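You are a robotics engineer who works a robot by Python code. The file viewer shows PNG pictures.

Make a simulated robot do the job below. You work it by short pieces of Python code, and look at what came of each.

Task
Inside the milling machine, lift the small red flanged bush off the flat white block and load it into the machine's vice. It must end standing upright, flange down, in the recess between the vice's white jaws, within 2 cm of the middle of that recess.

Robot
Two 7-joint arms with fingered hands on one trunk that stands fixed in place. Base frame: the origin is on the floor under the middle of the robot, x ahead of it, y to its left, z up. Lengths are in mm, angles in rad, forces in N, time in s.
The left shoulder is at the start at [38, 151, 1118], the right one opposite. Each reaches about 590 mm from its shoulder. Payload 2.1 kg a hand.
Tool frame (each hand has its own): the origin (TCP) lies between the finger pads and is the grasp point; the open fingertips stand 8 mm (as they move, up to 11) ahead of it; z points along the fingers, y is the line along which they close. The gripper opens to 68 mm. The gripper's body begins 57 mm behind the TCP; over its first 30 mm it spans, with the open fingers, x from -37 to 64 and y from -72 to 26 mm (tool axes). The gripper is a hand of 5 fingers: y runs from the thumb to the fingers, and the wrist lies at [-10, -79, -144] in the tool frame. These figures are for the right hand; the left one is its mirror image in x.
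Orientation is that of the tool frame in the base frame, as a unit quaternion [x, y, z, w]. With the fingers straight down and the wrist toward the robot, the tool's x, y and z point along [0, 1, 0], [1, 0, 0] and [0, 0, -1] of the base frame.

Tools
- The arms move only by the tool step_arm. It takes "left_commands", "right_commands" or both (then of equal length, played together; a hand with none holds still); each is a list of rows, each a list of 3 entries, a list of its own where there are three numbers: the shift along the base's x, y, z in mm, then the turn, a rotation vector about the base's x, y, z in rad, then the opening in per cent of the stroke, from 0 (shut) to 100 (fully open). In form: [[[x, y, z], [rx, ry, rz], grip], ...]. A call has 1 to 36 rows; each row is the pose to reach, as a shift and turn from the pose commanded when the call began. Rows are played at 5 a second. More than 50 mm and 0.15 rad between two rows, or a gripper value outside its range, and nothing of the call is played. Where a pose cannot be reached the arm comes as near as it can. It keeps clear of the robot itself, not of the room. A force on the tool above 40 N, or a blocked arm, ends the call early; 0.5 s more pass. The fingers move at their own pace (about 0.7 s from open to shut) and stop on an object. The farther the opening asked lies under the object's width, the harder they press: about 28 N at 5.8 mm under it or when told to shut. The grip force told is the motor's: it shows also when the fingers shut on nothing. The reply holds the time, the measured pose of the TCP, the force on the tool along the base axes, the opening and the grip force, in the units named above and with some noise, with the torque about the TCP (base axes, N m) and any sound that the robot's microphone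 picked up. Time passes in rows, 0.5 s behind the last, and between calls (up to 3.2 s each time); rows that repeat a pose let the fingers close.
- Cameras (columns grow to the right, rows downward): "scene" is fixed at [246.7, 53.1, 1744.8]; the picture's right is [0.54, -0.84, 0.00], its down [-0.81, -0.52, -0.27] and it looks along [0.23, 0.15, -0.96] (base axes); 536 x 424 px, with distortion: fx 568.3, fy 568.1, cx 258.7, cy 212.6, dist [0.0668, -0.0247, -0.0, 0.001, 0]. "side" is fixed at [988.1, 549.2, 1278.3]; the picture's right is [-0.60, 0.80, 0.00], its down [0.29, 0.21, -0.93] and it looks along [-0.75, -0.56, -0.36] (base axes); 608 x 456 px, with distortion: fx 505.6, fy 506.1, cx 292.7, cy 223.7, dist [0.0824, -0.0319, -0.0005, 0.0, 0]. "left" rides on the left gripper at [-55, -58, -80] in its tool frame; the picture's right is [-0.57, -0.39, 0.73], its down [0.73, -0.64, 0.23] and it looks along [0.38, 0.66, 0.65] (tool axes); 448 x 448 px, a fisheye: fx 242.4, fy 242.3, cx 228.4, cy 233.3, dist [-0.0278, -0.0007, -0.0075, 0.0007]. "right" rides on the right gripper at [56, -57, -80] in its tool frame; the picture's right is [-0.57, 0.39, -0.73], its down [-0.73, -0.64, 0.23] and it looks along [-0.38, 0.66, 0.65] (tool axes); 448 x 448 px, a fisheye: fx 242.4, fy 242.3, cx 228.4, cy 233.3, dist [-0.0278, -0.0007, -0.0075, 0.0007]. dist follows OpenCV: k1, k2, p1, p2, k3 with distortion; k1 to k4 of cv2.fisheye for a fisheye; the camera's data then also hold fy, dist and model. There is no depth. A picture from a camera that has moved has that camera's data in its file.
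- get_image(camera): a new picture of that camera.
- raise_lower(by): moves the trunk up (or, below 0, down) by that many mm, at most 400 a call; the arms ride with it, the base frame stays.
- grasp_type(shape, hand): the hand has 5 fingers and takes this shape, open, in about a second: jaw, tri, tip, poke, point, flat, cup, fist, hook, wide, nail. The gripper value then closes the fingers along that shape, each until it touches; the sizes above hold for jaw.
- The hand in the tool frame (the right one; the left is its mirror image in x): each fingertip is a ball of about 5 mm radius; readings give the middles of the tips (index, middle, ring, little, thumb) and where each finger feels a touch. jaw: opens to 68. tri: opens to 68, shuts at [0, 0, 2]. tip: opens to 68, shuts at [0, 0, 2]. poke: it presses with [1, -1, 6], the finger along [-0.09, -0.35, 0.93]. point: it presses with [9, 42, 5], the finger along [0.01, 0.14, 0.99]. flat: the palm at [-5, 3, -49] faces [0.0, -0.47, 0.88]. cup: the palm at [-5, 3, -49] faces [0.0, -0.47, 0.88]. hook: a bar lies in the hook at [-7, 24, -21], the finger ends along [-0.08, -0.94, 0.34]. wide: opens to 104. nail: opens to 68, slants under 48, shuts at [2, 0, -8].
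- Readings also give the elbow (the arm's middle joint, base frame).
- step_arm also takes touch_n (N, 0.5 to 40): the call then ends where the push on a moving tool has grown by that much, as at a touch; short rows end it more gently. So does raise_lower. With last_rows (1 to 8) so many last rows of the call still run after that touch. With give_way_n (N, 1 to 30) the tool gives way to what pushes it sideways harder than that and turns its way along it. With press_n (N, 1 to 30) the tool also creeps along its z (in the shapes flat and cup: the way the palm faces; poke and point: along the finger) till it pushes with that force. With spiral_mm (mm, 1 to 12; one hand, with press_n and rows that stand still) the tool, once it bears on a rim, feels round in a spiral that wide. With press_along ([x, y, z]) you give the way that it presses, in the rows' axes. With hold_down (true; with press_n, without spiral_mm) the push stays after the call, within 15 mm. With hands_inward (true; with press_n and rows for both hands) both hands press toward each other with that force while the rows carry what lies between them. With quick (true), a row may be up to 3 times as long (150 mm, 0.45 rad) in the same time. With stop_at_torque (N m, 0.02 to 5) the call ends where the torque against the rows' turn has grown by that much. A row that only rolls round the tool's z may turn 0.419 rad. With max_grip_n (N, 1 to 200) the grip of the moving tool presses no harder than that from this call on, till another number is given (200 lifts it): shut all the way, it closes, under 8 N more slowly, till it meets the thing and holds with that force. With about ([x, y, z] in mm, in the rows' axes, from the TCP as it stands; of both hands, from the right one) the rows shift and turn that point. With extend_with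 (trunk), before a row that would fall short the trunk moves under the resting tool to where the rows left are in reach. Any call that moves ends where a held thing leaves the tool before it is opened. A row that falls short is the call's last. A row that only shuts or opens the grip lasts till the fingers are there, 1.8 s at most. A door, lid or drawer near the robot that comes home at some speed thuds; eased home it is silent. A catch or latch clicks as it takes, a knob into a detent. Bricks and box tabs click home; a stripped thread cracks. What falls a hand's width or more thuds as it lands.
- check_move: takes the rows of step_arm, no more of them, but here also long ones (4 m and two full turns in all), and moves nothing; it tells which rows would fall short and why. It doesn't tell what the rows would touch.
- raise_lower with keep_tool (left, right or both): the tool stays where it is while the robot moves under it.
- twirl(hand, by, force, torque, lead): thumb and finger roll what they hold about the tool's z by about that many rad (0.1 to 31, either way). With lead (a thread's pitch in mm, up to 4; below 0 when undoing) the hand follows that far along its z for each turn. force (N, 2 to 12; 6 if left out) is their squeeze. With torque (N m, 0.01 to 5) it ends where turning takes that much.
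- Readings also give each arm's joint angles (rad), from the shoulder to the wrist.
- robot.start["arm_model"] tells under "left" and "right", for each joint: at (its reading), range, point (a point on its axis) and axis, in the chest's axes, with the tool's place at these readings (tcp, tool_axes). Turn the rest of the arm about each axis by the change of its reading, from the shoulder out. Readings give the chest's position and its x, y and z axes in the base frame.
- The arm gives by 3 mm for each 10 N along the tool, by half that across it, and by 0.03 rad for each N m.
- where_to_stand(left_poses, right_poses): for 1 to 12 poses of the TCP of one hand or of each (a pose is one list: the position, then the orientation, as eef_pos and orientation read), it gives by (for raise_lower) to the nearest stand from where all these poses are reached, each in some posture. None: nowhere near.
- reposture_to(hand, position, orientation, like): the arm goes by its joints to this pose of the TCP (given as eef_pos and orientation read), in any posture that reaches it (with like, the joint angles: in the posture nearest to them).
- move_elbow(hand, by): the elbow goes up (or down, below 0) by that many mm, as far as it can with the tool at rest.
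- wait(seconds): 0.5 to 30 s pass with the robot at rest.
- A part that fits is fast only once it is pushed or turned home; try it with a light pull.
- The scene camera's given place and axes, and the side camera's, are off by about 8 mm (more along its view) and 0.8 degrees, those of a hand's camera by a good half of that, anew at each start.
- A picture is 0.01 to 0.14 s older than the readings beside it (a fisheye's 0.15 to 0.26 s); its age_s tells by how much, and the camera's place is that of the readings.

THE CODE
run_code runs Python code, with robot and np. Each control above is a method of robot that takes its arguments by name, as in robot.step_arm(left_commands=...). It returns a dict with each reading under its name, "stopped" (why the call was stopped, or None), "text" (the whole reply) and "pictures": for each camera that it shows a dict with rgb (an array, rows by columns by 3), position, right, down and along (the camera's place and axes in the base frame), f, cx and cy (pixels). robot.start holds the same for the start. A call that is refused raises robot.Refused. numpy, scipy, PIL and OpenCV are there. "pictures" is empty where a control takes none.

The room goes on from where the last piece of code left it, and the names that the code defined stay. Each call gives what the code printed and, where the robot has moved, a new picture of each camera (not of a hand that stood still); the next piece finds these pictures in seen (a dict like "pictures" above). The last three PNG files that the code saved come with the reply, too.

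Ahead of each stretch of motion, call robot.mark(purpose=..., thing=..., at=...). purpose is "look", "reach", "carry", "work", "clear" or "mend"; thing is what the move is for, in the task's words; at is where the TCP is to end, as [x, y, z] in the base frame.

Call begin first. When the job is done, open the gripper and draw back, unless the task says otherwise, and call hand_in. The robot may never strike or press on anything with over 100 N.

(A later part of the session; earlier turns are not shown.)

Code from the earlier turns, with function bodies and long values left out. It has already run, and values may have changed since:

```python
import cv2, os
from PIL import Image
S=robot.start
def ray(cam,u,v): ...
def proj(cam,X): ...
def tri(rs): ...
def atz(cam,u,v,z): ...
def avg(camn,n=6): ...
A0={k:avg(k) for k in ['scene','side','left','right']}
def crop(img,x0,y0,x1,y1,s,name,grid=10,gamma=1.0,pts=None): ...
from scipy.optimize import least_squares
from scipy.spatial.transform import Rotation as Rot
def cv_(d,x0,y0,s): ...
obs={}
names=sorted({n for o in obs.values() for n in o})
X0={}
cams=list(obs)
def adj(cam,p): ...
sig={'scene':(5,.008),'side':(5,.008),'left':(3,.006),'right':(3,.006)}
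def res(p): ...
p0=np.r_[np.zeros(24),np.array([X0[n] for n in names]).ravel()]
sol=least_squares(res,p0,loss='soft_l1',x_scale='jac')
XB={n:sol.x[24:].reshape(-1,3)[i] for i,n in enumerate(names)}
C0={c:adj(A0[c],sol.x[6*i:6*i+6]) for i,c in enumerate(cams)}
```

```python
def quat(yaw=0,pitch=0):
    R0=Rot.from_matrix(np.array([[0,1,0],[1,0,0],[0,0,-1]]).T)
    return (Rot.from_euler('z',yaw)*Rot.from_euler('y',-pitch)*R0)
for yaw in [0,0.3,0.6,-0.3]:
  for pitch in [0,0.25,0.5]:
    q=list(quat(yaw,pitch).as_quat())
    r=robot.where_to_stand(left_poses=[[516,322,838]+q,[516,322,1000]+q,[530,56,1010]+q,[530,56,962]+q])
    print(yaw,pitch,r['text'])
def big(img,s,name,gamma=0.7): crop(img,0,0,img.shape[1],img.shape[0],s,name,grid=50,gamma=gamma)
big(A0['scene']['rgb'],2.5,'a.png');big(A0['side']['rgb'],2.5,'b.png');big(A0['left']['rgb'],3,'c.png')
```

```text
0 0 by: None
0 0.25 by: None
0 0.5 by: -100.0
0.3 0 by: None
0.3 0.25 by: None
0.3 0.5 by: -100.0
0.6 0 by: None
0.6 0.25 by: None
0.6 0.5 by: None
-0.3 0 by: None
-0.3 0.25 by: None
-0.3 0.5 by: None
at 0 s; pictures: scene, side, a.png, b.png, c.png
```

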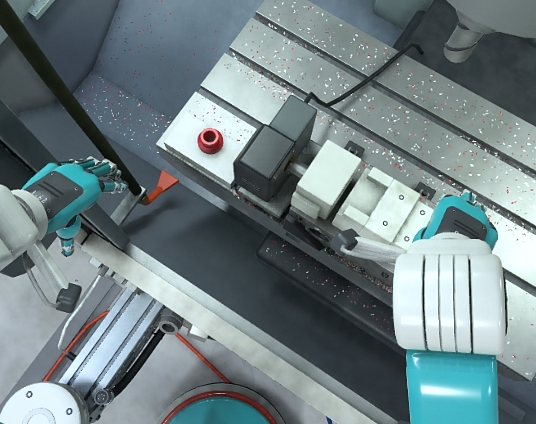

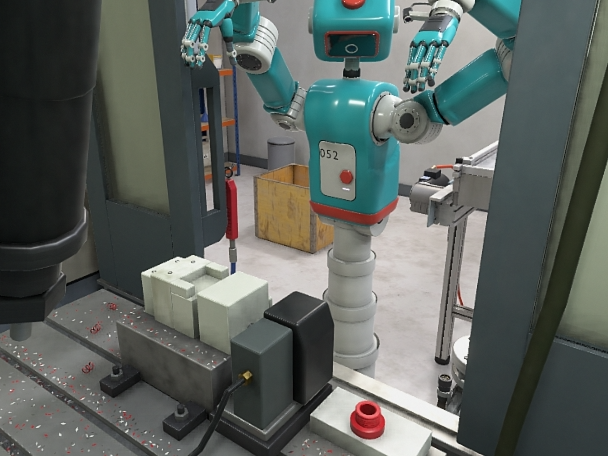

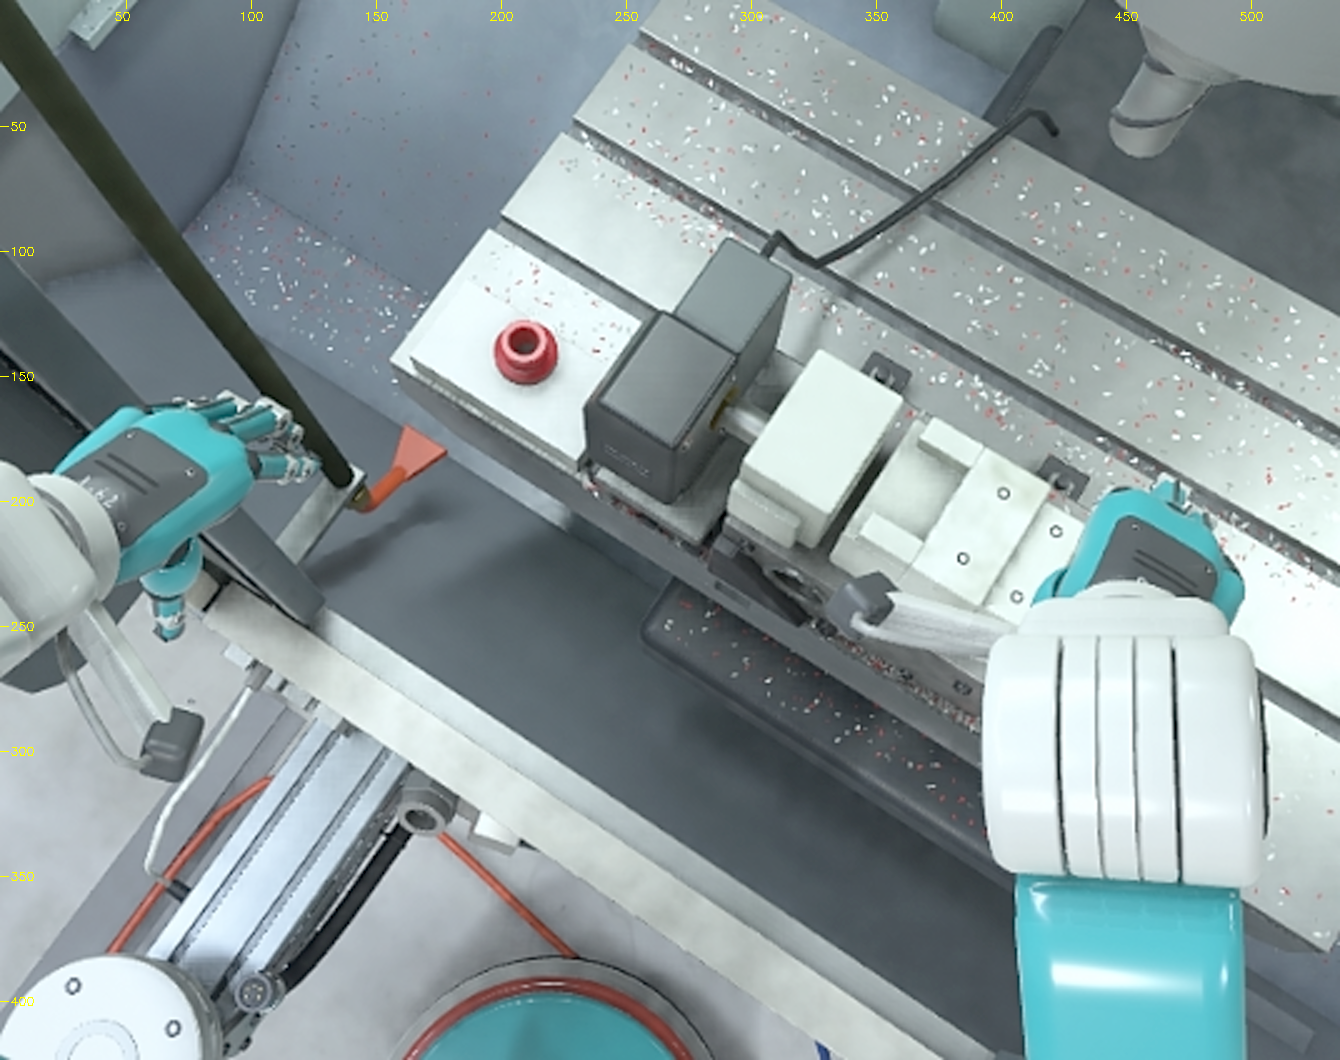

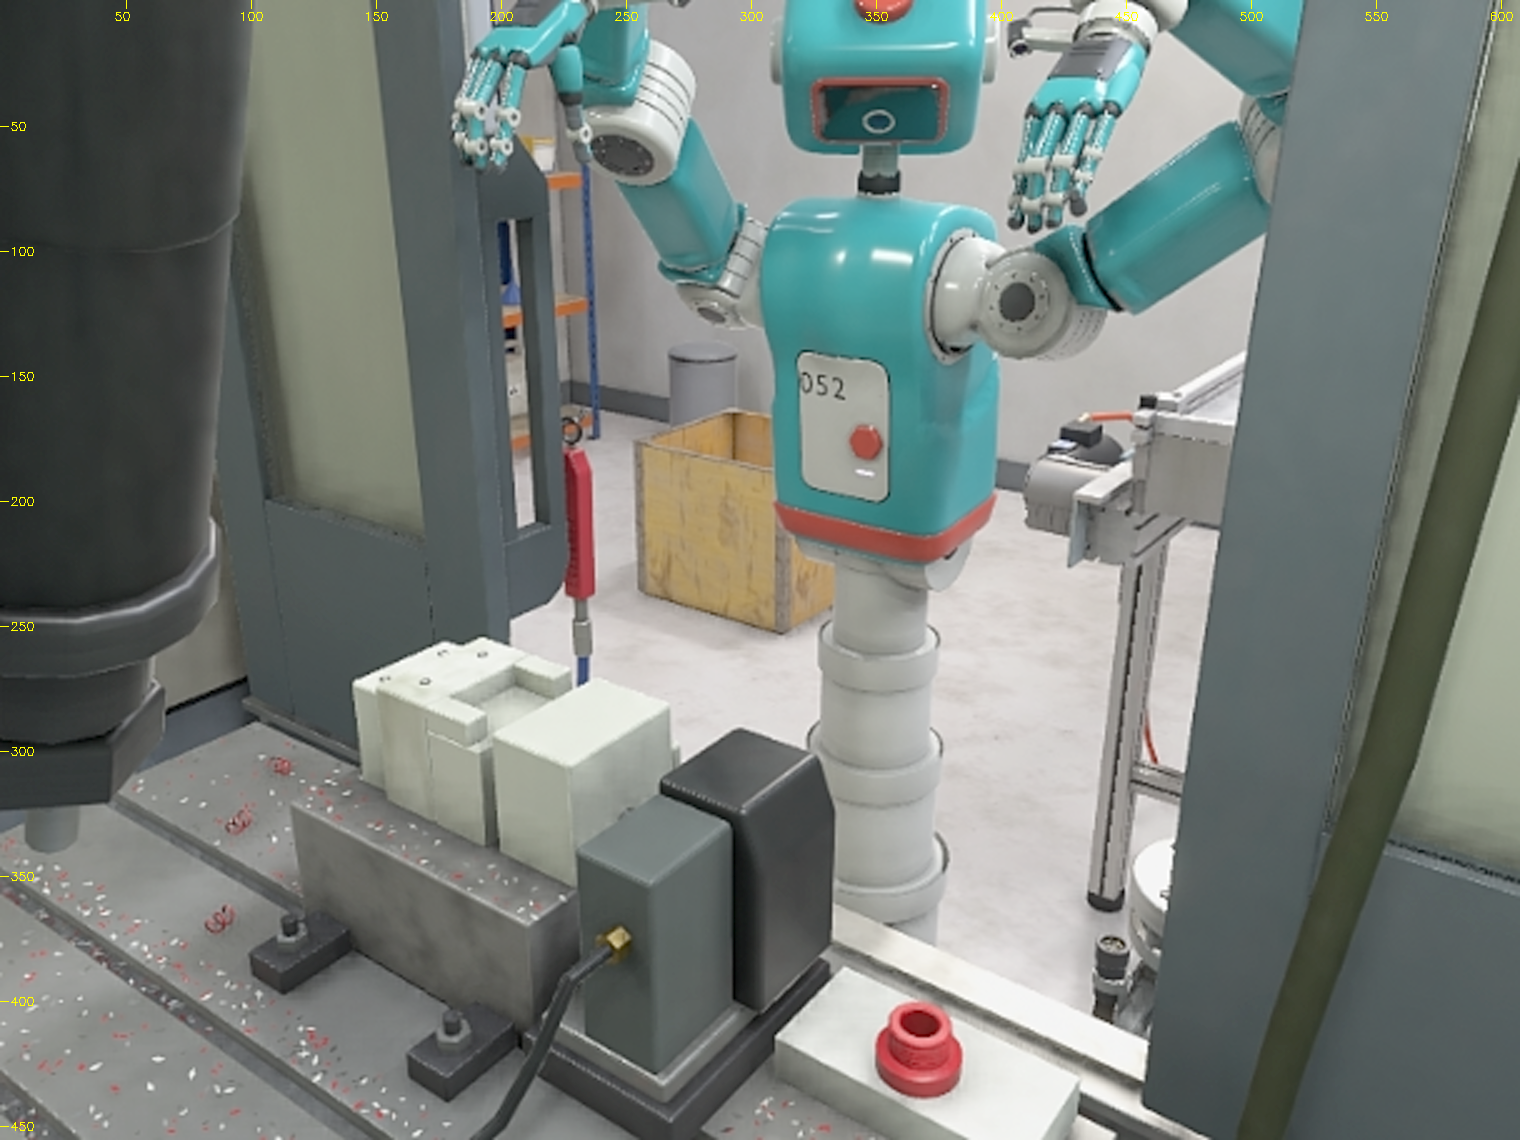

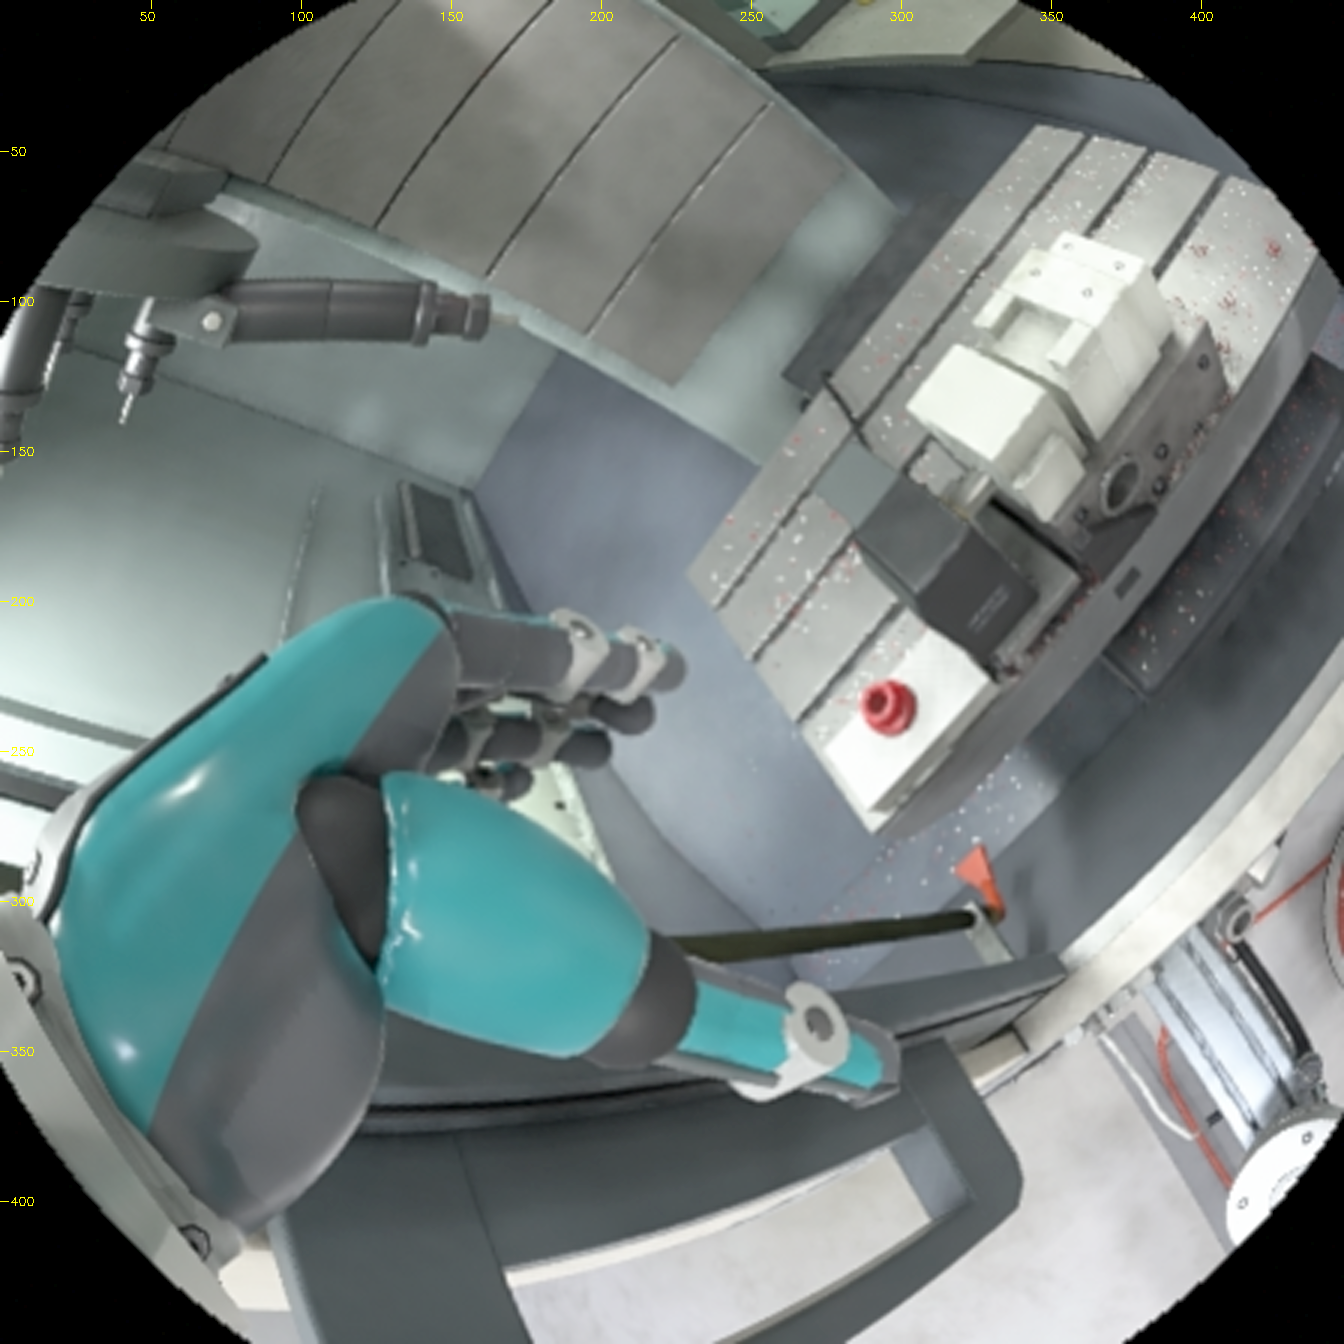

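```python
def T(**kw):
    X,e=tri([ray(C0[c],*uv) for c,uv in kw.items()]);return X.round(0),np.round(e,1)
print('door bottom',T(scene=(325/2.5,608/2.5),side=(1143/2.5,1102/2.5),left=(1060/3,955/3)))
print('door bottom outer',T(scene=(305/2.5,625/2.5),left=(1066/3,975/3)))
print('pipe bottom',T(scene=(345/2.5,478/2.5),left=(970/3,918/3)))
print('cyl corner far+y',T(scene=(140+500/4,60+257/4),side=(100+785/4,230+378/4),right=(335/7,110+130/7)))
print('cyl corner near+y',T(scene=(140+402/4,60+402/4),side=(100+905/4,230+285/4),right=(125/7,110+270/7)))
print('cyl corner near-y',T(scene=(140+517/4,60+476/4),side=(100+785/4,230+243/4),right=(217/7,110+420/7)))
print('grey far+y',T(scene=(140+603/4,60+140/4),side=(100+640/4,230+493/4),right=(535/7,110+55/7)))
print('spindle tip',T(scene=(1140/2.5,140/2.5),side=(50/2.5,845/2.5),left=(517/3,322/3)))
# door edge line from side cam at various heights
for uv in [(1143,1102),(1225,500),(1300,10)]:
    o,d=ray(C0['side'],uv[0]/2.5,uv[1]/2.5)
    for x in [280,300,320]: print(uv,(o+d*(x-o[0])/d[0]).round(0))
for uv in [(1265,1135),(1500,250)]:
    o,d=ray(C0['side'],uv[0]/2.5,uv[1]/2.5)
    for x in [380,400]: print('pipe',uv,(o+d*(x-o[0])/d[0]).round(0))
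for nm,p in [('bush',[516,322,838]),('vice',[530,56,962])]:
  for yaw in [-0.3,0,0.3,0.6]:
    out=[]
    for pitch in [0,0.15,0.3,0.45,0.6,0.8]:
      q=list(quat(yaw,pitch).as_quat())
      r=robot.where_to_stand(left_poses=[p+q])
      out.append(r['text'])
    print(nm,yaw,out)
```

```text
door bottom (array([306., 379., 665.]), array([1.4, 1.6, 0.1]))
door bottom outer (array([288., 385., 662.]), array([1.1, 1.1]))
pipe bottom (array([409., 451., 598.]), array([1.1, 1.1]))
cyl corner far+y (array([545., 231., 947.]), array([0.3, 0.2, 0.5]))
cyl corner near+y (array([477., 231., 948.]), array([0.6, 1. , 0.4]))
cyl corner near-y (array([476., 180., 948.]), array([1.1, 0.8, 0.8]))
grey far+y (array([611., 226., 940.]), array([0.3, 0.5, 0.8]))
spindle tip (array([ 784.,  147., 1073.]), array([117. ,  49. , 118.1]))
(1143, 1102) [280. 374. 643.]
(1143, 1102) [300. 379. 661.]
(1143, 1102) [320. 384. 679.]
(1225, 500) [ 280.  372. 1068.]
(1225, 500) [ 300.  378. 1074.]
(1225, 500) [ 320.  383. 1080.]
(1300, 10) [ 280.  371. 1315.]
(1300, 10) [ 300.  376. 1315.]
(1300, 10) [ 320.  381. 1314.]
pipe (1265, 1135) [380. 463. 750.]
pipe (1265, 1135) [400. 466. 768.]
pipe (1500, 250) [ 380.  486. 1222.]
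pipe (1500, 250) [ 400.  488. 1224.]
bush -0.3 ['by: None', 'by: None', 'by: None', 'by: -200.0', 'by: -200.0', 'by: -300.0']
bush 0 ['by: None', 'by: -200.0', 'by: -200.0', 'by: -200.0', 'by: -200.0', 'by: -300.0']
bush 0.3 ['by: None', 'by: -200.0', 'by: -200.0', 'by: -200.0', 'by: -200.0', 'by: -200.0']
bush 0.6 ['by: None', 'by: -200.0', 'by: -200.0', 'by: -200.0', 'by: -200.0', 'by: -200.0']
vice -0.3 ['by: None', 'by: -100.0', 'by: -100.0', 'by: -100.0', 'by: -100.0', 'by: -100.0']
vice 0 ['by: None', 'by: -100.0', 'by: -100.0', 'by: -100.0', 'by: -100.0', 'by: -100.0']
vice 0.3 ['by: None', 'by: None', 'by: -100.0', 'by: -100.0', 'by: -100.0', 'by: -100.0']
vice 0.6 ['by: None', 'by: None', 'by: None', 'by: -100.0', 'by: -100.0', 'by: -100.0']
at 0 s; pictures: scene, side
```

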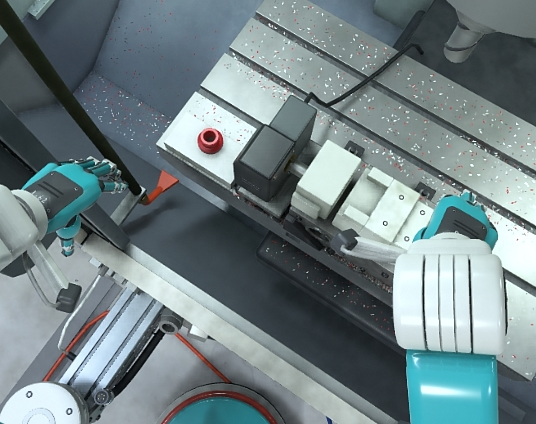

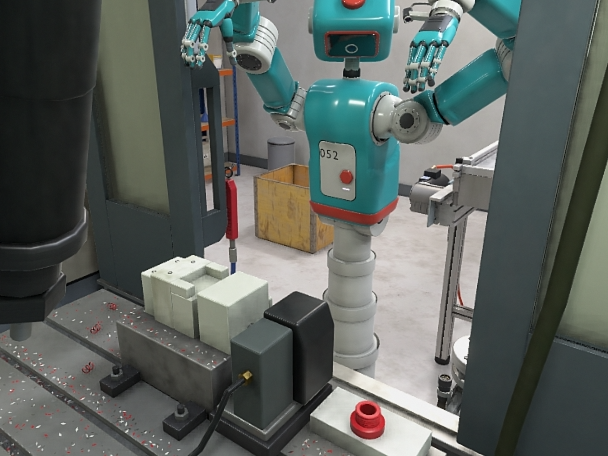

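```python
AM=S['arm_model']
def fk(side,q,chest_p,chest_ax):
    m=AM[side];R=np.eye(3);t=np.zeros(3);pts=[]
    for i in range(7):
        a=np.array(m['axis'][i]);a=a/np.linalg.norm(a);p=np.array(m['point'][i])
        pts.append(R@p+t)
        Ri=Rot.from_rotvec(a*(q[i]-m['at'][i])).as_matrix()
        t=R@(p-Ri@p)+t;R=R@Ri
    tcp=R@np.array(m['tcp'])+t;Rt=R@np.array(m['tool_axes']).T
    Cm=np.array(chest_ax).T;cp=np.array(chest_p)
    return Cm@tcp+cp,Cm@Rt,[Cm@p+cp for p in pts]
cp0=np.array(S['chest position']);ca0=np.array(S['chest axes'])
for s in ['left','right']:
    p,R,pts=fk(s,S[s+'_joint angles'],cp0,ca0)
    print(p.round(1),S[s+'_eef_pos'],np.round(pts,0).tolist())
    print('wrist in tool',R.T@(pts[5]-p),R.T@(pts[6]-p))
for e in [0.035,0.2,0.4,0.6,0.8,1.0,1.2]:
    q=list(S['left_joint angles']);q[3]=e
    _,_,pts=fk('left',q,cp0,ca0);print(e,np.linalg.norm(pts[5]-pts[1]).round(1))
R0=Rot.from_matrix(np.array([[0,1,0],[1,0,0],[0,0,-1]]).T)
def ori(yaw,pitch,lean):
    # lean>0: wrist toward left hand's index side (-y at yaw 0)
    return Rot.from_euler('z',yaw)*Rot.from_euler('y',-pitch)*Rot.from_euler('x',lean)*R0
print(ori(0,0,0.5).apply([10,-79,-144]))
for uv in [(510,620),(480,170),(440,0),(560,590),(548,180)]:
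    o,d=ray(C0['side'],uv[0]/2.5,uv[1]/2.5)
    print('right door',uv,[(o+d*(x-o[0])/d[0]).round(0) for x in [200,250,288,306]])
# left handle from left cam, assuming y=385..410
for uv in [(940,1040),(1020,1180),(770,1340),(890,1150),(510,1270),(280,1230)]:
    o,d=ray(C0['left'],uv[0]/3,uv[1]/3)
    print('handle',uv,[(o+d*(y-o[1])/d[1]).round(0) for y in [385,410]])
```

```text
[ 270.5  252.1 1216. ] [275.3, 253.1, 1214.2] [[38.0, 92.0, 1119.0], [37.0, 152.0, 1119.0], [30.0, 207.0, 1154.0], [33.0, 328.0, 1250.0], [84.0, 320.0, 1296.0], [191.0, 262.0, 1360.0], [224.0, 262.0, 1316.0]]
wrist in tool [   9.97252299  -79.24493021 -143.79473726] [  9.95940469 -46.09246581 -99.89110496]
[ 411.1  -15.4 1243.3] [415.8, -13.6, 1240.8] [[38.0, -91.0, 1119.0], [37.0, -150.0, 1119.0], [88.0, -148.0, 1160.0], [203.0, -118.0, 1260.0], [253.0, -103.0, 1305.0], [332.0, -25.0, 1387.0], [365.0, -25.0, 1343.0]]
wrist in tool [  -9.92247142  -79.25306217 -143.89919984] [ -9.93345371 -46.13957942 -99.95910628]
0.035 420.8
0.2 422.9
0.4 421.7
0.6 416.2
0.8 406.6
1.0 393.0
1.2 375.4
[-79.         -60.26145194 131.1661443 ]
right door (510, 620) [array([ 200., -296.,  791.]), array([ 250., -242.,  823.]), array([ 288., -202.,  847.]), array([ 306., -182.,  859.])]
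right door (480, 170) [array([ 200., -294., 1211.]), array([ 250., -240., 1216.]), array([ 288., -200., 1220.]), array([ 306., -181., 1222.])]
right door (440, 0) [array([ 200., -326., 1341.]), array([ 250., -270., 1338.]), array([ 288., -228., 1336.]), array([ 306., -208., 1335.])]
right door (560, 590) [array([ 200., -226.,  840.]), array([ 250., -177.,  869.]), array([ 288., -140.,  891.]), array([ 306., -122.,  901.])]
right door (548, 180) [array([ 200., -215., 1207.]), array([ 250., -166., 1212.]), array([ 288., -129., 1217.]), array([ 306., -112., 1218.])]
handle (940, 1040) [array([273., 385., 931.]), array([281., 410., 883.])]
handle (1020, 1180) [array([178., 385., 937.]), array([173., 410., 889.])]
handle (770, 1340) [array([ 183.,  385., 1133.]), array([ 178.,  410., 1111.])]
handle (890, 1150) [array([ 230.,  385., 1024.]), array([231., 410., 988.])]
handle (510, 1270) [array([ 233.,  385., 1204.]), array([ 234.,  410., 1192.])]
handle (280, 1230) [array([ 249.,  385., 1263.]), array([ 253.,  410., 1259.])]
at 0 s; pictures: none, as the robot has not moved
```

```python
Rg=ori(-0.42,0.08,0.45); Rp=ori(-0.70,0.08,0.45)
poses=[[516,322,839]+list(Rg.as_quat()),[516,322,905]+list(Rg.as_quat()),[516,315,1000]+list(Rg.as_quat()),[530,56,1000]+list(Rp.as_quat()),[530,56,963]+list(Rp.as_quat())]
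print(robot.where_to_stand(left_poses=poses)['text'])
for p in poses:
    R=Rot.from_quat(p[3:]);w=np.array(p[:3])+R.apply([10,-79,-144]);c=np.array(p[:3])+R.apply([-55,-58,-80])
    print('wrist',w.round(0),'cam',c.round(0),[round(float(np.linalg.norm(w-[42,152,1118+b])),0) for b in (-70,-80,-90,-100)])
def ik(p,R,q0,cp,ca,side='left'):
    lo,hi=np.array(AM[side]['range']).T
    def f(q):
        pp,RR,_=fk(side,q,cp,ca)
        return np.r_[pp-p,200*Rot.from_matrix(RR@R.as_matrix().T).as_rotvec(),0.5*(q-q0)]
    s=least_squares(f,np.clip(q0,lo+1e-3,hi-1e-3),bounds=(lo,hi));return s.x,np.linalg.norm(s.fun[:6])
from scipy.spatial.transform import Slerp
def bez(pts,t):
    pts=[np.array(p,float) for p in pts]
    while len(pts)>1: pts=[a*(1-t)+b*t for a,b in zip(pts[:-1],pts[1:])]
    return pts[0]
def path(ctrl,Ra,Rb,n,rot_end=1.0,rot_start=0.0):
    ts=np.linspace(0,1,400);Q=np.array([bez(ctrl,t) for t in ts]);L=np.r_[0,np.cumsum(np.linalg.norm(np.diff(Q,axis=0),axis=1))]
    sl=Slerp([0,1],Rot.concatenate([Ra,Rb]));out=[]
    for i in range(1,n+1):
        u=i/n;s=0.5-0.5*np.cos(np.pi*u)
        p=np.array([np.interp(s*L[-1],L,Q[:,k]) for k in range(3)])
        r=np.clip((s-rot_start)/(rot_end-rot_start),0,1)
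        out.append((p,sl(r)))
    return out
cp=cp0+[4,0,-85]
Ra=Rot.from_quat(S['left_orientation']);pa=np.array(S['left_eef_pos'])+[0,0,-85]
pl=path([pa,[400,275,1110],[510,322,1010],[516,322,905]],Ra,Rg,15,0.8)
q=np.array(S['left_joint angles'])
for p,R in pl:
    q,e=ik(p,R,q,cp,ca0);_,_,pts=fk('left',q,cp,ca0)
    print(p.round(0),round(e,2),q.round(2),'elb',pts[3].round(0),'wr',pts[5].round(0),'cam',(p+R.apply([-55,-58,-80])).round(0))
```

```text
by: None
wrist [412. 310. 966.] cam [425. 270. 882.] [411.0, 409.0, 407.0, 406.0]
wrist [ 412.  310. 1032.] cam [425. 270. 948.] [403.0, 403.0, 403.0, 403.0]
wrist [ 412.  303. 1127.] cam [ 425.  263. 1043.] [408.0, 410.0, 412.0, 415.0]
wrist [ 427.   73. 1127.] cam [ 429.   31. 1043.] [401.0, 403.0, 405.0, 408.0]
wrist [ 427.   73. 1090.] cam [ 429.   31. 1006.] [395.0, 397.0, 398.0, 400.0]
[ 279.  254. 1129.] 0.0 [ 0.26  2.15  0.51  1.76  2.07 -1.46  0.43] elb [  40.  328. 1165.] wr [ 200.  263. 1272.] cam [ 221.  199. 1208.]
[ 290.  256. 1126.] 0.0 [ 0.21  2.16  0.52  1.73  2.06 -1.42  0.39] elb [  46.  326. 1168.] wr [ 210.  264. 1270.] cam [ 231.  200. 1205.]
[ 308.  260. 1122.] 0.0 [ 0.13  2.18  0.53  1.69  2.04 -1.36  0.33] elb [  56.  323. 1171.] wr [ 227.  266. 1265.] cam [ 246.  203. 1198.]
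[ 332.  265. 1115.] 0.0 [ 0.03  2.21  0.54  1.63  2.02 -1.29  0.26] elb [  70.  319. 1173.] wr [ 248.  269. 1256.] cam [ 267.  208. 1188.]
[ 359.  272. 1103.] 0.0 [-0.09  2.24  0.55  1.55  1.99 -1.19  0.17] elb [  88.  315. 1173.] wr [ 273.  273. 1244.] cam [ 290.  215. 1173.]
[ 389.  280. 1088.] 0.0 [-0.23  2.26  0.57  1.47  1.98 -1.09  0.07] elb [ 107.  311. 1170.] wr [ 300.  278. 1226.] cam [ 316.  223. 1153.]
[ 418.  289. 1068.] 0.0 [-0.38  2.29  0.59  1.37  1.97 -0.98 -0.03] elb [ 128.  307. 1164.] wr [ 326.  284. 1204.] cam [ 341.  232. 1128.]
[ 446.  298. 1044.] 0.0 [-0.53  2.32  0.62  1.28  1.96 -0.87 -0.14] elb [ 149.  302. 1153.] wr [ 350.  290. 1178.] cam [ 365.  242. 1099.]
[ 470.  306. 1017.] 0.0 [-0.68  2.34  0.65  1.18  1.97 -0.77 -0.26] elb [ 168.  298. 1138.] wr [ 371.  296. 1148.] cam [ 385.  251. 1067.]
[489. 313. 989.] 0.0 [-0.82  2.36  0.69  1.09  1.98 -0.67 -0.36] elb [ 184.  294. 1122.] wr [ 387.  301. 1118.] cam [ 400.  260. 1035.]
[502. 318. 963.] 0.0 [-0.95  2.38  0.73  1.    2.01 -0.6  -0.45] elb [ 197.  290. 1105.] wr [ 399.  305. 1090.] cam [ 412.  266. 1006.]
[511. 320. 939.] 0.0 [-1.06  2.4   0.76  0.92  2.04 -0.55 -0.5 ] elb [ 206.  286. 1090.] wr [ 407.  308. 1066.] cam [420. 269. 982.]
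[514. 322. 920.] 0.0 [-1.13  2.41  0.78  0.88  2.06 -0.51 -0.53] elb [ 211.  284. 1078.] wr [ 411.  309. 1048.] cam [424. 270. 964.]
[516. 322. 909.] 0.0 [-1.15  2.43  0.72  0.86  2.15 -0.47 -0.57] elb [ 215.  281. 1075.] wr [ 412.  310. 1036.] cam [425. 270. 952.]
[516. 322. 905.] 0.0 [-1.15  2.45  0.68  0.86  2.2  -0.44 -0.59] elb [ 216.  279. 1075.] wr [ 412.  310. 1032.] cam [425. 270. 948.]
at 0 s; pictures: scene, side
```

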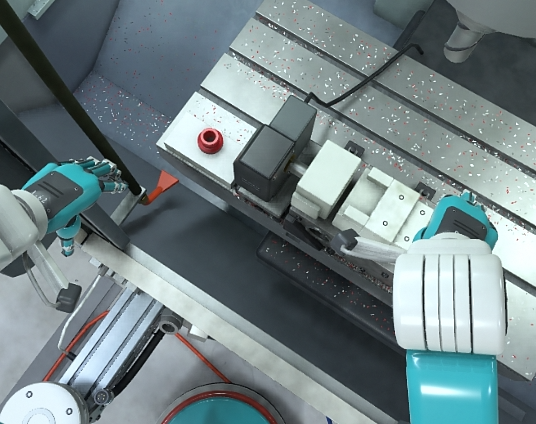

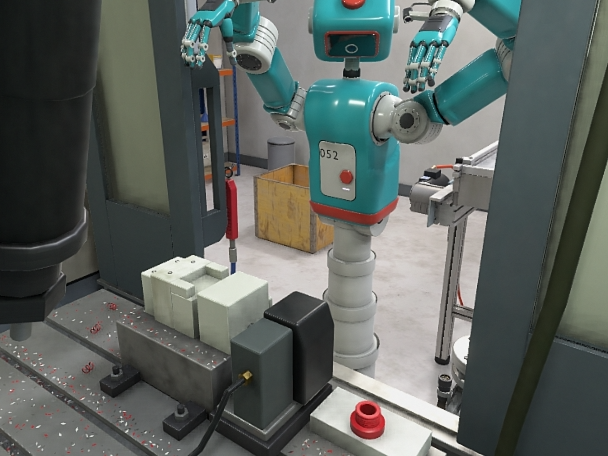

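```python
def rows_of(pl,p0,R0_,grip):
    g=grip if hasattr(grip,'__len__') else [grip]*len(pl)
    return [[[float(x) for x in (p-p0)],[float(x) for x in (R*R0_.inv()).as_rotvec()],float(gg)] for (p,R),gg in zip(pl,g)]
for p in poses: print(np.round(p[:3]),robot.where_to_stand(left_poses=[p])['text'])
p0=np.array(S['left_eef_pos'])
pl2=[(p+[0,0,85],R) for p,R in pl]+[(np.array([516,322,839+85.]),Rg),(np.array([516,315,1085.]),Rg),(np.array([530,56,1085.]),Rp),(np.array([530,56,963+85.]),Rp)]
print(robot.check_move(left_commands=rows_of(pl2,p0,Ra,100))['text'])
print(robot.check_move(left_commands=rows_of(pl2[:15],p0,Ra,100))['text'])
print(robot.check_move(left_commands=rows_of(pl2[:16],p0,Ra,100))['text'])
for pit,lean in [(0.08,0.45),(0.08,0.55),(0.08,0.65),(0.15,0.55),(0.15,0.65)]:
  for yg in [-0.25,-0.42]:
    a=ori(yg,pit,lean);b=ori(-0.75,pit,lean)
    ps=[[516,322,839]+list(a.as_quat()),[516,315,1000]+list(a.as_quat()),[530,56,1000]+list(b.as_quat()),[530,56,963]+list(b.as_quat())]
    print(pit,lean,yg,robot.where_to_stand(left_poses=ps)['text'],[robot.where_to_stand(left_poses=[p])['text'] for p in ps])
```

```text
[516 322 839] by: -200.0
[516 322 905] by: -100.0
[ 516  315 1000] by: None
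[ 530   56 1000] by: 0.0
[530  56 963] by: -100.0
left hand would fall short: row 16, 18, 19 (row 16: joint 1, 2 at its end (1 is at the shoulder); short by 40.0 mm and 0.0 rad; another posture of the arm reaches the last pose; with extend_with the robot looks for a place from which the rows are in reach)
left fingertips at the last pose, as now bent (base frame): [[556.0, 28.0, 1048.0], [563.0, 36.0, 1052.0], [568.0, 43.0, 1059.0], [568.0, 48.0, 1074.0], [499.0, 80.0, 1044.0]]
every row is in reach
left fingertips at the last pose, as now bent (base frame): [[548.0, 303.0, 990.0], [553.0, 312.0, 994.0], [556.0, 320.0, 1001.0], [554.0, 325.0, 1016.0], [479.0, 337.0, 986.0]]
left hand would fall short: row 16 (row 16: joint 1, 2 at its end (1 is at the shoulder); short by 40.0 mm and 0.0 rad; another posture of the arm reaches the last pose; with extend_with the robot looks for a place from which the rows are in reach)
left fingertips at the last pose, as now bent (base frame): [[548.0, 303.0, 924.0], [553.0, 312.0, 928.0], [556.0, 320.0, 935.0], [554.0, 325.0, 950.0], [479.0, 337.0, 920.0]]
0.08 0.45 -0.25 by: None ['by: -200.0', 'by: 0.0', 'by: 0.0', 'by: -100.0']
0.08 0.45 -0.42 by: None ['by: -200.0', 'by: None', 'by: 0.0', 'by: -100.0']
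0.08 0.55 -0.25 by: -100.0 ['by: -200.0', 'by: 0.0', 'by: 0.0', 'by: -100.0']
0.08 0.55 -0.42 by: -100.0 ['by: -200.0', 'by: 0.0', 'by: 0.0', 'by: -100.0']
0.08 0.65 -0.25 by: -100.0 ['by: -200.0', 'by: 0.0', 'by: 0.0', 'by: -100.0']
0.08 0.65 -0.42 by: -100.0 ['by: -200.0', 'by: 0.0', 'by: 0.0', 'by: -100.0']
0.15 0.55 -0.25 by: -100.0 ['by: -200.0', 'by: 0.0', 'by: 0.0', 'by: -100.0']
0.15 0.55 -0.42 by: -100.0 ['by: -200.0', 'by: 0.0', 'by: 0.0', 'by: -100.0']
0.15 0.65 -0.25 by: -100.0 ['by: -200.0', 'by: 0.0', 'by: 0.0', 'by: -100.0']
0.15 0.65 -0.42 by: -100.0 ['by: -200.0', 'by: 0.0', 'by: 0.0', 'by: -100.0']
at 0 s; pictures: scene, side
```

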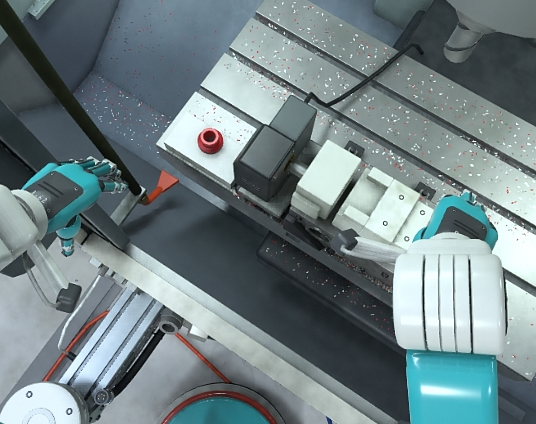

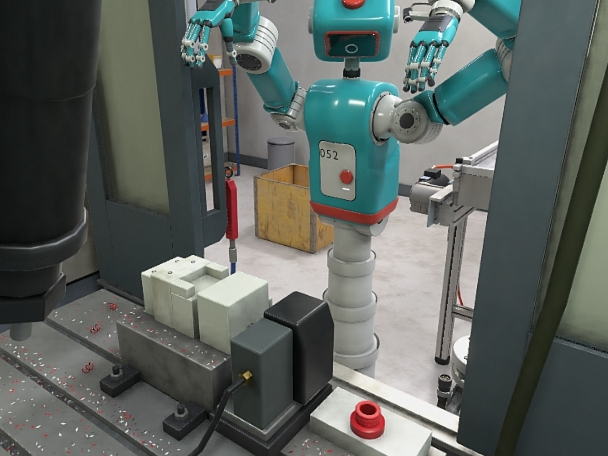

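```python
crop(A0['scene']['rgb'],0,90,200,424,4,'a.png',grid=20,gamma=0.6)
crop(A0['left']['rgb'],80,290,448,448,4,'b.png',grid=20,gamma=0.6)
crop(A0['side']['rgb'],380,0,608,456,3,'c.png',grid=20,gamma=0.7)
Rg=ori(-0.38,0.08,0.55); Rp=ori(-0.75,0.08,0.55)
dz=100
for ctrl in [[[275,253,1114],[275,250,950],[330,300,900],[516,322,905]],[[275,253,1114],[260,240,880],[330,300,880],[516,322,905]],[[275,253,1114],[240,230,820],[330,290,870],[516,322,905]],[[275,253,1114],[300,260,1000],[400,310,930],[516,322,905]]]:
    pl=path(ctrl,Ra,Rg,20,0.9,0.3)
    ex=[(np.array([516,322,839.]),Rg),(np.array([516,315,1000.]),Rg),(np.array([530,56,1000.]),Rp),(np.array([530,56,963.]),Rp)]
    print(ctrl,robot.check_move(left_commands=rows_of([(p+[0,0,dz],R) for p,R in pl+ex],p0,Ra,100))['text'].split('\n')[0])
    q=np.array(S['left_joint angles']);cp=cp0+[4,0,-dz]
    for i,(p,R) in enumerate(pl+ex):
        q,e=ik(p,R,q,cp,ca0);_,_,pts=fk('left',q,cp,ca0)
        if i%3==1 or i>19: print('  ',p.round(0),round(e,2),q.round(2),'elb',pts[3].round(0),'wr',pts[5].round(0))
```

```text
[[275, 253, 1114], [275, 250, 950], [330, 300, 900], [516, 322, 905]] left hand would fall short: row 21, 23, 24 (row 21: joint 1, 2 at its end (1 is at the shoulder); short by 14.0 mm and 0.0 rad; another posture of the arm reaches the last pose; with extend_with the robot looks for a place from which the rows are in reach)
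   [ 275.  253. 1105.] 0.0 [ 0.3   2.11  0.49  1.82  2.05 -1.46  0.46] elb [  37.  333. 1143.] wr [ 196.  263. 1249.]
   [ 278.  254. 1057.] 0.0 [ 0.37  1.95  0.37  2.02  1.89 -1.41  0.57] elb [  39.  351. 1111.] wr [ 199.  264. 1201.]
   [297. 265. 984.] 0.0 [ 0.42  1.63  0.18  2.19  1.52 -1.44  0.59] elb [  59.  369. 1044.] wr [ 216.  271. 1127.]
   [359. 290. 925.] 0.0 [-0.15  1.87  0.25  2.04  1.27 -0.89  0.51] elb [  82.  359. 1081.] wr [ 268.  279. 1062.]
   [437. 310. 907.] 0.0 [-0.65  2.19  0.41  1.64  1.24 -0.52  0.44] elb [ 148.  324. 1104.] wr [ 335.  286. 1034.]
   [495. 319. 905.] 0.0 [-0.94  2.37  0.55  1.23  1.52 -0.4   0.09] elb [ 194.  294. 1088.] wr [ 387.  290. 1026.]
   [516. 322. 905.] 0.0 [-1.08  2.43  0.7   1.    1.73 -0.44 -0.17] elb [ 211.  283. 1071.] wr [ 408.  293. 1026.]
   [516. 322. 839.] 5.74 [-1.15  2.57  0.32  1.01  1.72 -0.11  0.15] elb [ 226.  264. 1059.] wr [403. 292. 962.]
   [ 516.  315. 1000.] 0.01 [-0.89  2.52  0.67  0.85  2.04 -0.68 -0.44] elb [ 207.  266. 1109.] wr [ 408.  286. 1121.]
   [ 530.   56. 1000.] 51.61 [-1.15  2.57  1.42  1.45  1.19 -0.84  0.14] elb [ 228.  249. 1081.] wr [ 378.  113. 1103.]
   [530.  56. 963.] 50.23 [-1.15  2.57  1.3   1.48  1.13 -0.75  0.25] elb [ 229.  250. 1078.] wr [ 379.  113. 1074.]
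[[275, 253, 1114], [260, 240, 880], [330, 300, 880], [516, 322, 905]] every row is in reach
   [ 274.  252. 1104.] 0.0 [ 0.3   2.11  0.49  1.83  2.04 -1.46  0.47] elb [  37.  333. 1143.] wr [ 196.  262. 1248.]
   [ 273.  251. 1052.] 0.0 [ 0.4   1.92  0.36  2.07  1.87 -1.43  0.6 ] elb [  38.  354. 1105.] wr [ 194.  261. 1196.]
   [283. 257. 969.] 0.0 [ 0.35  1.39  0.35  2.31  1.41 -1.66  0.62] elb [ 72. 368. 996.] wr [ 202.  263. 1112.]
   [343. 283. 901.] 0.0 [ 0.37  1.22  0.01  2.16  0.97 -1.43  0.29] elb [ 87. 357. 955.] wr [ 252.  273. 1038.]
   [430. 308. 895.] 0.0 [ 0.82  0.95 -0.35  1.7   0.74 -1.32 -0.15] elb [149. 324. 936.] wr [ 328.  284. 1022.]
   [493. 319. 902.] 0.0 [ 1.1   0.75 -0.48  1.24  0.66 -1.16 -0.44] elb [196. 292. 950.] wr [ 386.  290. 1023.]
   [516. 322. 905.] 0.0 [ 1.23  0.65 -0.52  1.    0.64 -1.09 -0.54] elb [216. 274. 965.] wr [ 408.  293. 1026.]
   [516. 322. 839.] 0.0 [ 1.07  0.63 -0.52  0.94  0.63 -0.9  -0.53] elb [208. 270. 937.] wr [408. 293. 960.]
   [ 516.  315. 1000.] 0.0 [ 1.55  0.58 -0.54  0.85  0.63 -1.29 -0.62] elb [ 233.  260. 1023.] wr [ 408.  286. 1121.]
   [ 530.   56. 1000.] 0.0 [ 1.58  0.06 -0.69  0.9   0.56 -1.33 -0.39] elb [ 261.  149. 1022.] wr [ 419.   68. 1121.]
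   [530.  56. 963.] 0.0 [ 1.45  0.1  -0.71  1.01  0.52 -1.29 -0.35] elb [260. 157. 995.] wr [ 419.   68. 1084.]
[[275, 253, 1114], [240, 230, 820], [330, 290, 870], [516, 322, 905]] every row is in reach
   [ 274.  252. 1103.] 0.0 [ 0.31  2.1   0.49  1.83  2.04 -1.46  0.47] elb [  36.  334. 1142.] wr [ 195.  262. 1247.]
   [ 269.  249. 1047.] 0.0 [ 0.43  1.89  0.34  2.11  1.85 -1.45  0.62] elb [  38.  356. 1099.] wr [ 190.  259. 1191.]
   [271. 249. 956.] 0.0 [ 0.28  1.28  0.44  2.41  1.36 -1.75  0.65] elb [ 74. 364. 972.] wr [ 191.  256. 1099.]
   [331. 274. 880.] 0.0 [ 0.2   1.14  0.12  2.25  0.88 -1.45  0.3 ] elb [ 77. 351. 934.] wr [ 240.  263. 1017.]
   [425. 303. 887.] 0.0 [ 0.74  0.92 -0.29  1.75  0.7  -1.33 -0.15] elb [145. 322. 926.] wr [ 323.  279. 1014.]
   [492. 318. 900.] 0.0 [ 1.07  0.73 -0.43  1.26  0.63 -1.18 -0.45] elb [196. 290. 945.] wr [ 384.  289. 1021.]
   [516. 322. 905.] 0.0 [ 1.22  0.64 -0.47  1.    0.62 -1.1  -0.56] elb [217. 272. 963.] wr [ 408.  293. 1026.]
   [516. 322. 839.] 0.0 [ 1.06  0.61 -0.47  0.94  0.6  -0.91 -0.55] elb [208. 268. 935.] wr [408. 293. 960.]
   [ 516.  315. 1000.] 0.0 [ 1.55  0.57 -0.5   0.85  0.6  -1.3  -0.63] elb [ 234.  258. 1021.] wr [ 408.  286. 1121.]
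   [ 530.   56. 1000.] 0.0 [ 1.57  0.05 -0.66  0.9   0.53 -1.33 -0.41] elb [ 261.  147. 1021.] wr [ 419.   68. 1121.]
   [530.  56. 963.] 0.0 [ 1.44  0.09 -0.68  1.01  0.49 -1.29 -0.37] elb [260. 155. 993.] wr [ 419.   68. 1084.]
[[275, 253, 1114], [300, 260, 1000], [400, 310, 930], [516, 322, 905]] left hand would fall short: row 21, 23, 24 (row 21: joint 1, 2 at its end (1 is at the shoulder); short by 14.0 mm and 0.0 rad; another posture of the arm reaches the last pose; with extend_with the robot looks for a place from which the rows are in reach)
   [ 277.  254. 1106.] 0.0 [ 0.28  2.12  0.49  1.8   2.05 -1.45  0.46] elb [  38.  332. 1145.] wr [ 198.  264. 1250.]
   [ 291.  259. 1066.] 0.0 [ 0.28  2.02  0.41  1.93  1.92 -1.37  0.51] elb [  44.  344. 1125.] wr [ 212.  269. 1210.]
   [ 327.  273. 1010.] 0.0 [ 0.12  1.95  0.32  1.96  1.73 -1.17  0.49] elb [  62.  352. 1107.] wr [ 246.  279. 1153.]
   [385. 293. 959.] 0.0 [-0.26  2.05  0.35  1.84  1.51 -0.82  0.39] elb [ 100.  341. 1114.] wr [ 294.  283. 1095.]
   [449. 311. 925.] 0.0 [-0.65  2.24  0.43  1.55  1.42 -0.52  0.29] elb [ 155.  316. 1111.] wr [ 347.  287. 1052.]
   [498. 320. 909.] 0.0 [-0.94  2.38  0.56  1.2   1.58 -0.41  0.03] elb [ 196.  292. 1089.] wr [ 390.  291. 1030.]
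   [516. 322. 905.] 0.0 [-1.08  2.43  0.68  1.    1.74 -0.43 -0.18] elb [ 211.  282. 1071.] wr [ 408.  293. 1026.]
   [516. 322. 839.] 5.74 [-1.15  2.57  0.32  1.01  1.72 -0.11  0.15] elb [ 226.  264. 1059.] wr [403. 292. 962.]
   [ 516.  315. 1000.] 0.01 [-0.89  2.52  0.67  0.85  2.04 -0.68 -0.44] elb [ 207.  266. 1109.] wr [ 408.  286. 1121.]
   [ 530.   56. 1000.] 51.61 [-1.15  2.57  1.42  1.45  1.19 -0.84  0.14] elb [ 228.  249. 1081.] wr [ 378.  113. 1103.]
   [530.  56. 963.] 50.23 [-1.15  2.57  1.3   1.48  1.13 -0.75  0.25] elb [ 229.  250. 1078.] wr [ 379.  113. 1074.]
at 0 s; pictures: scene, side, a.png, b.png, c.png
```

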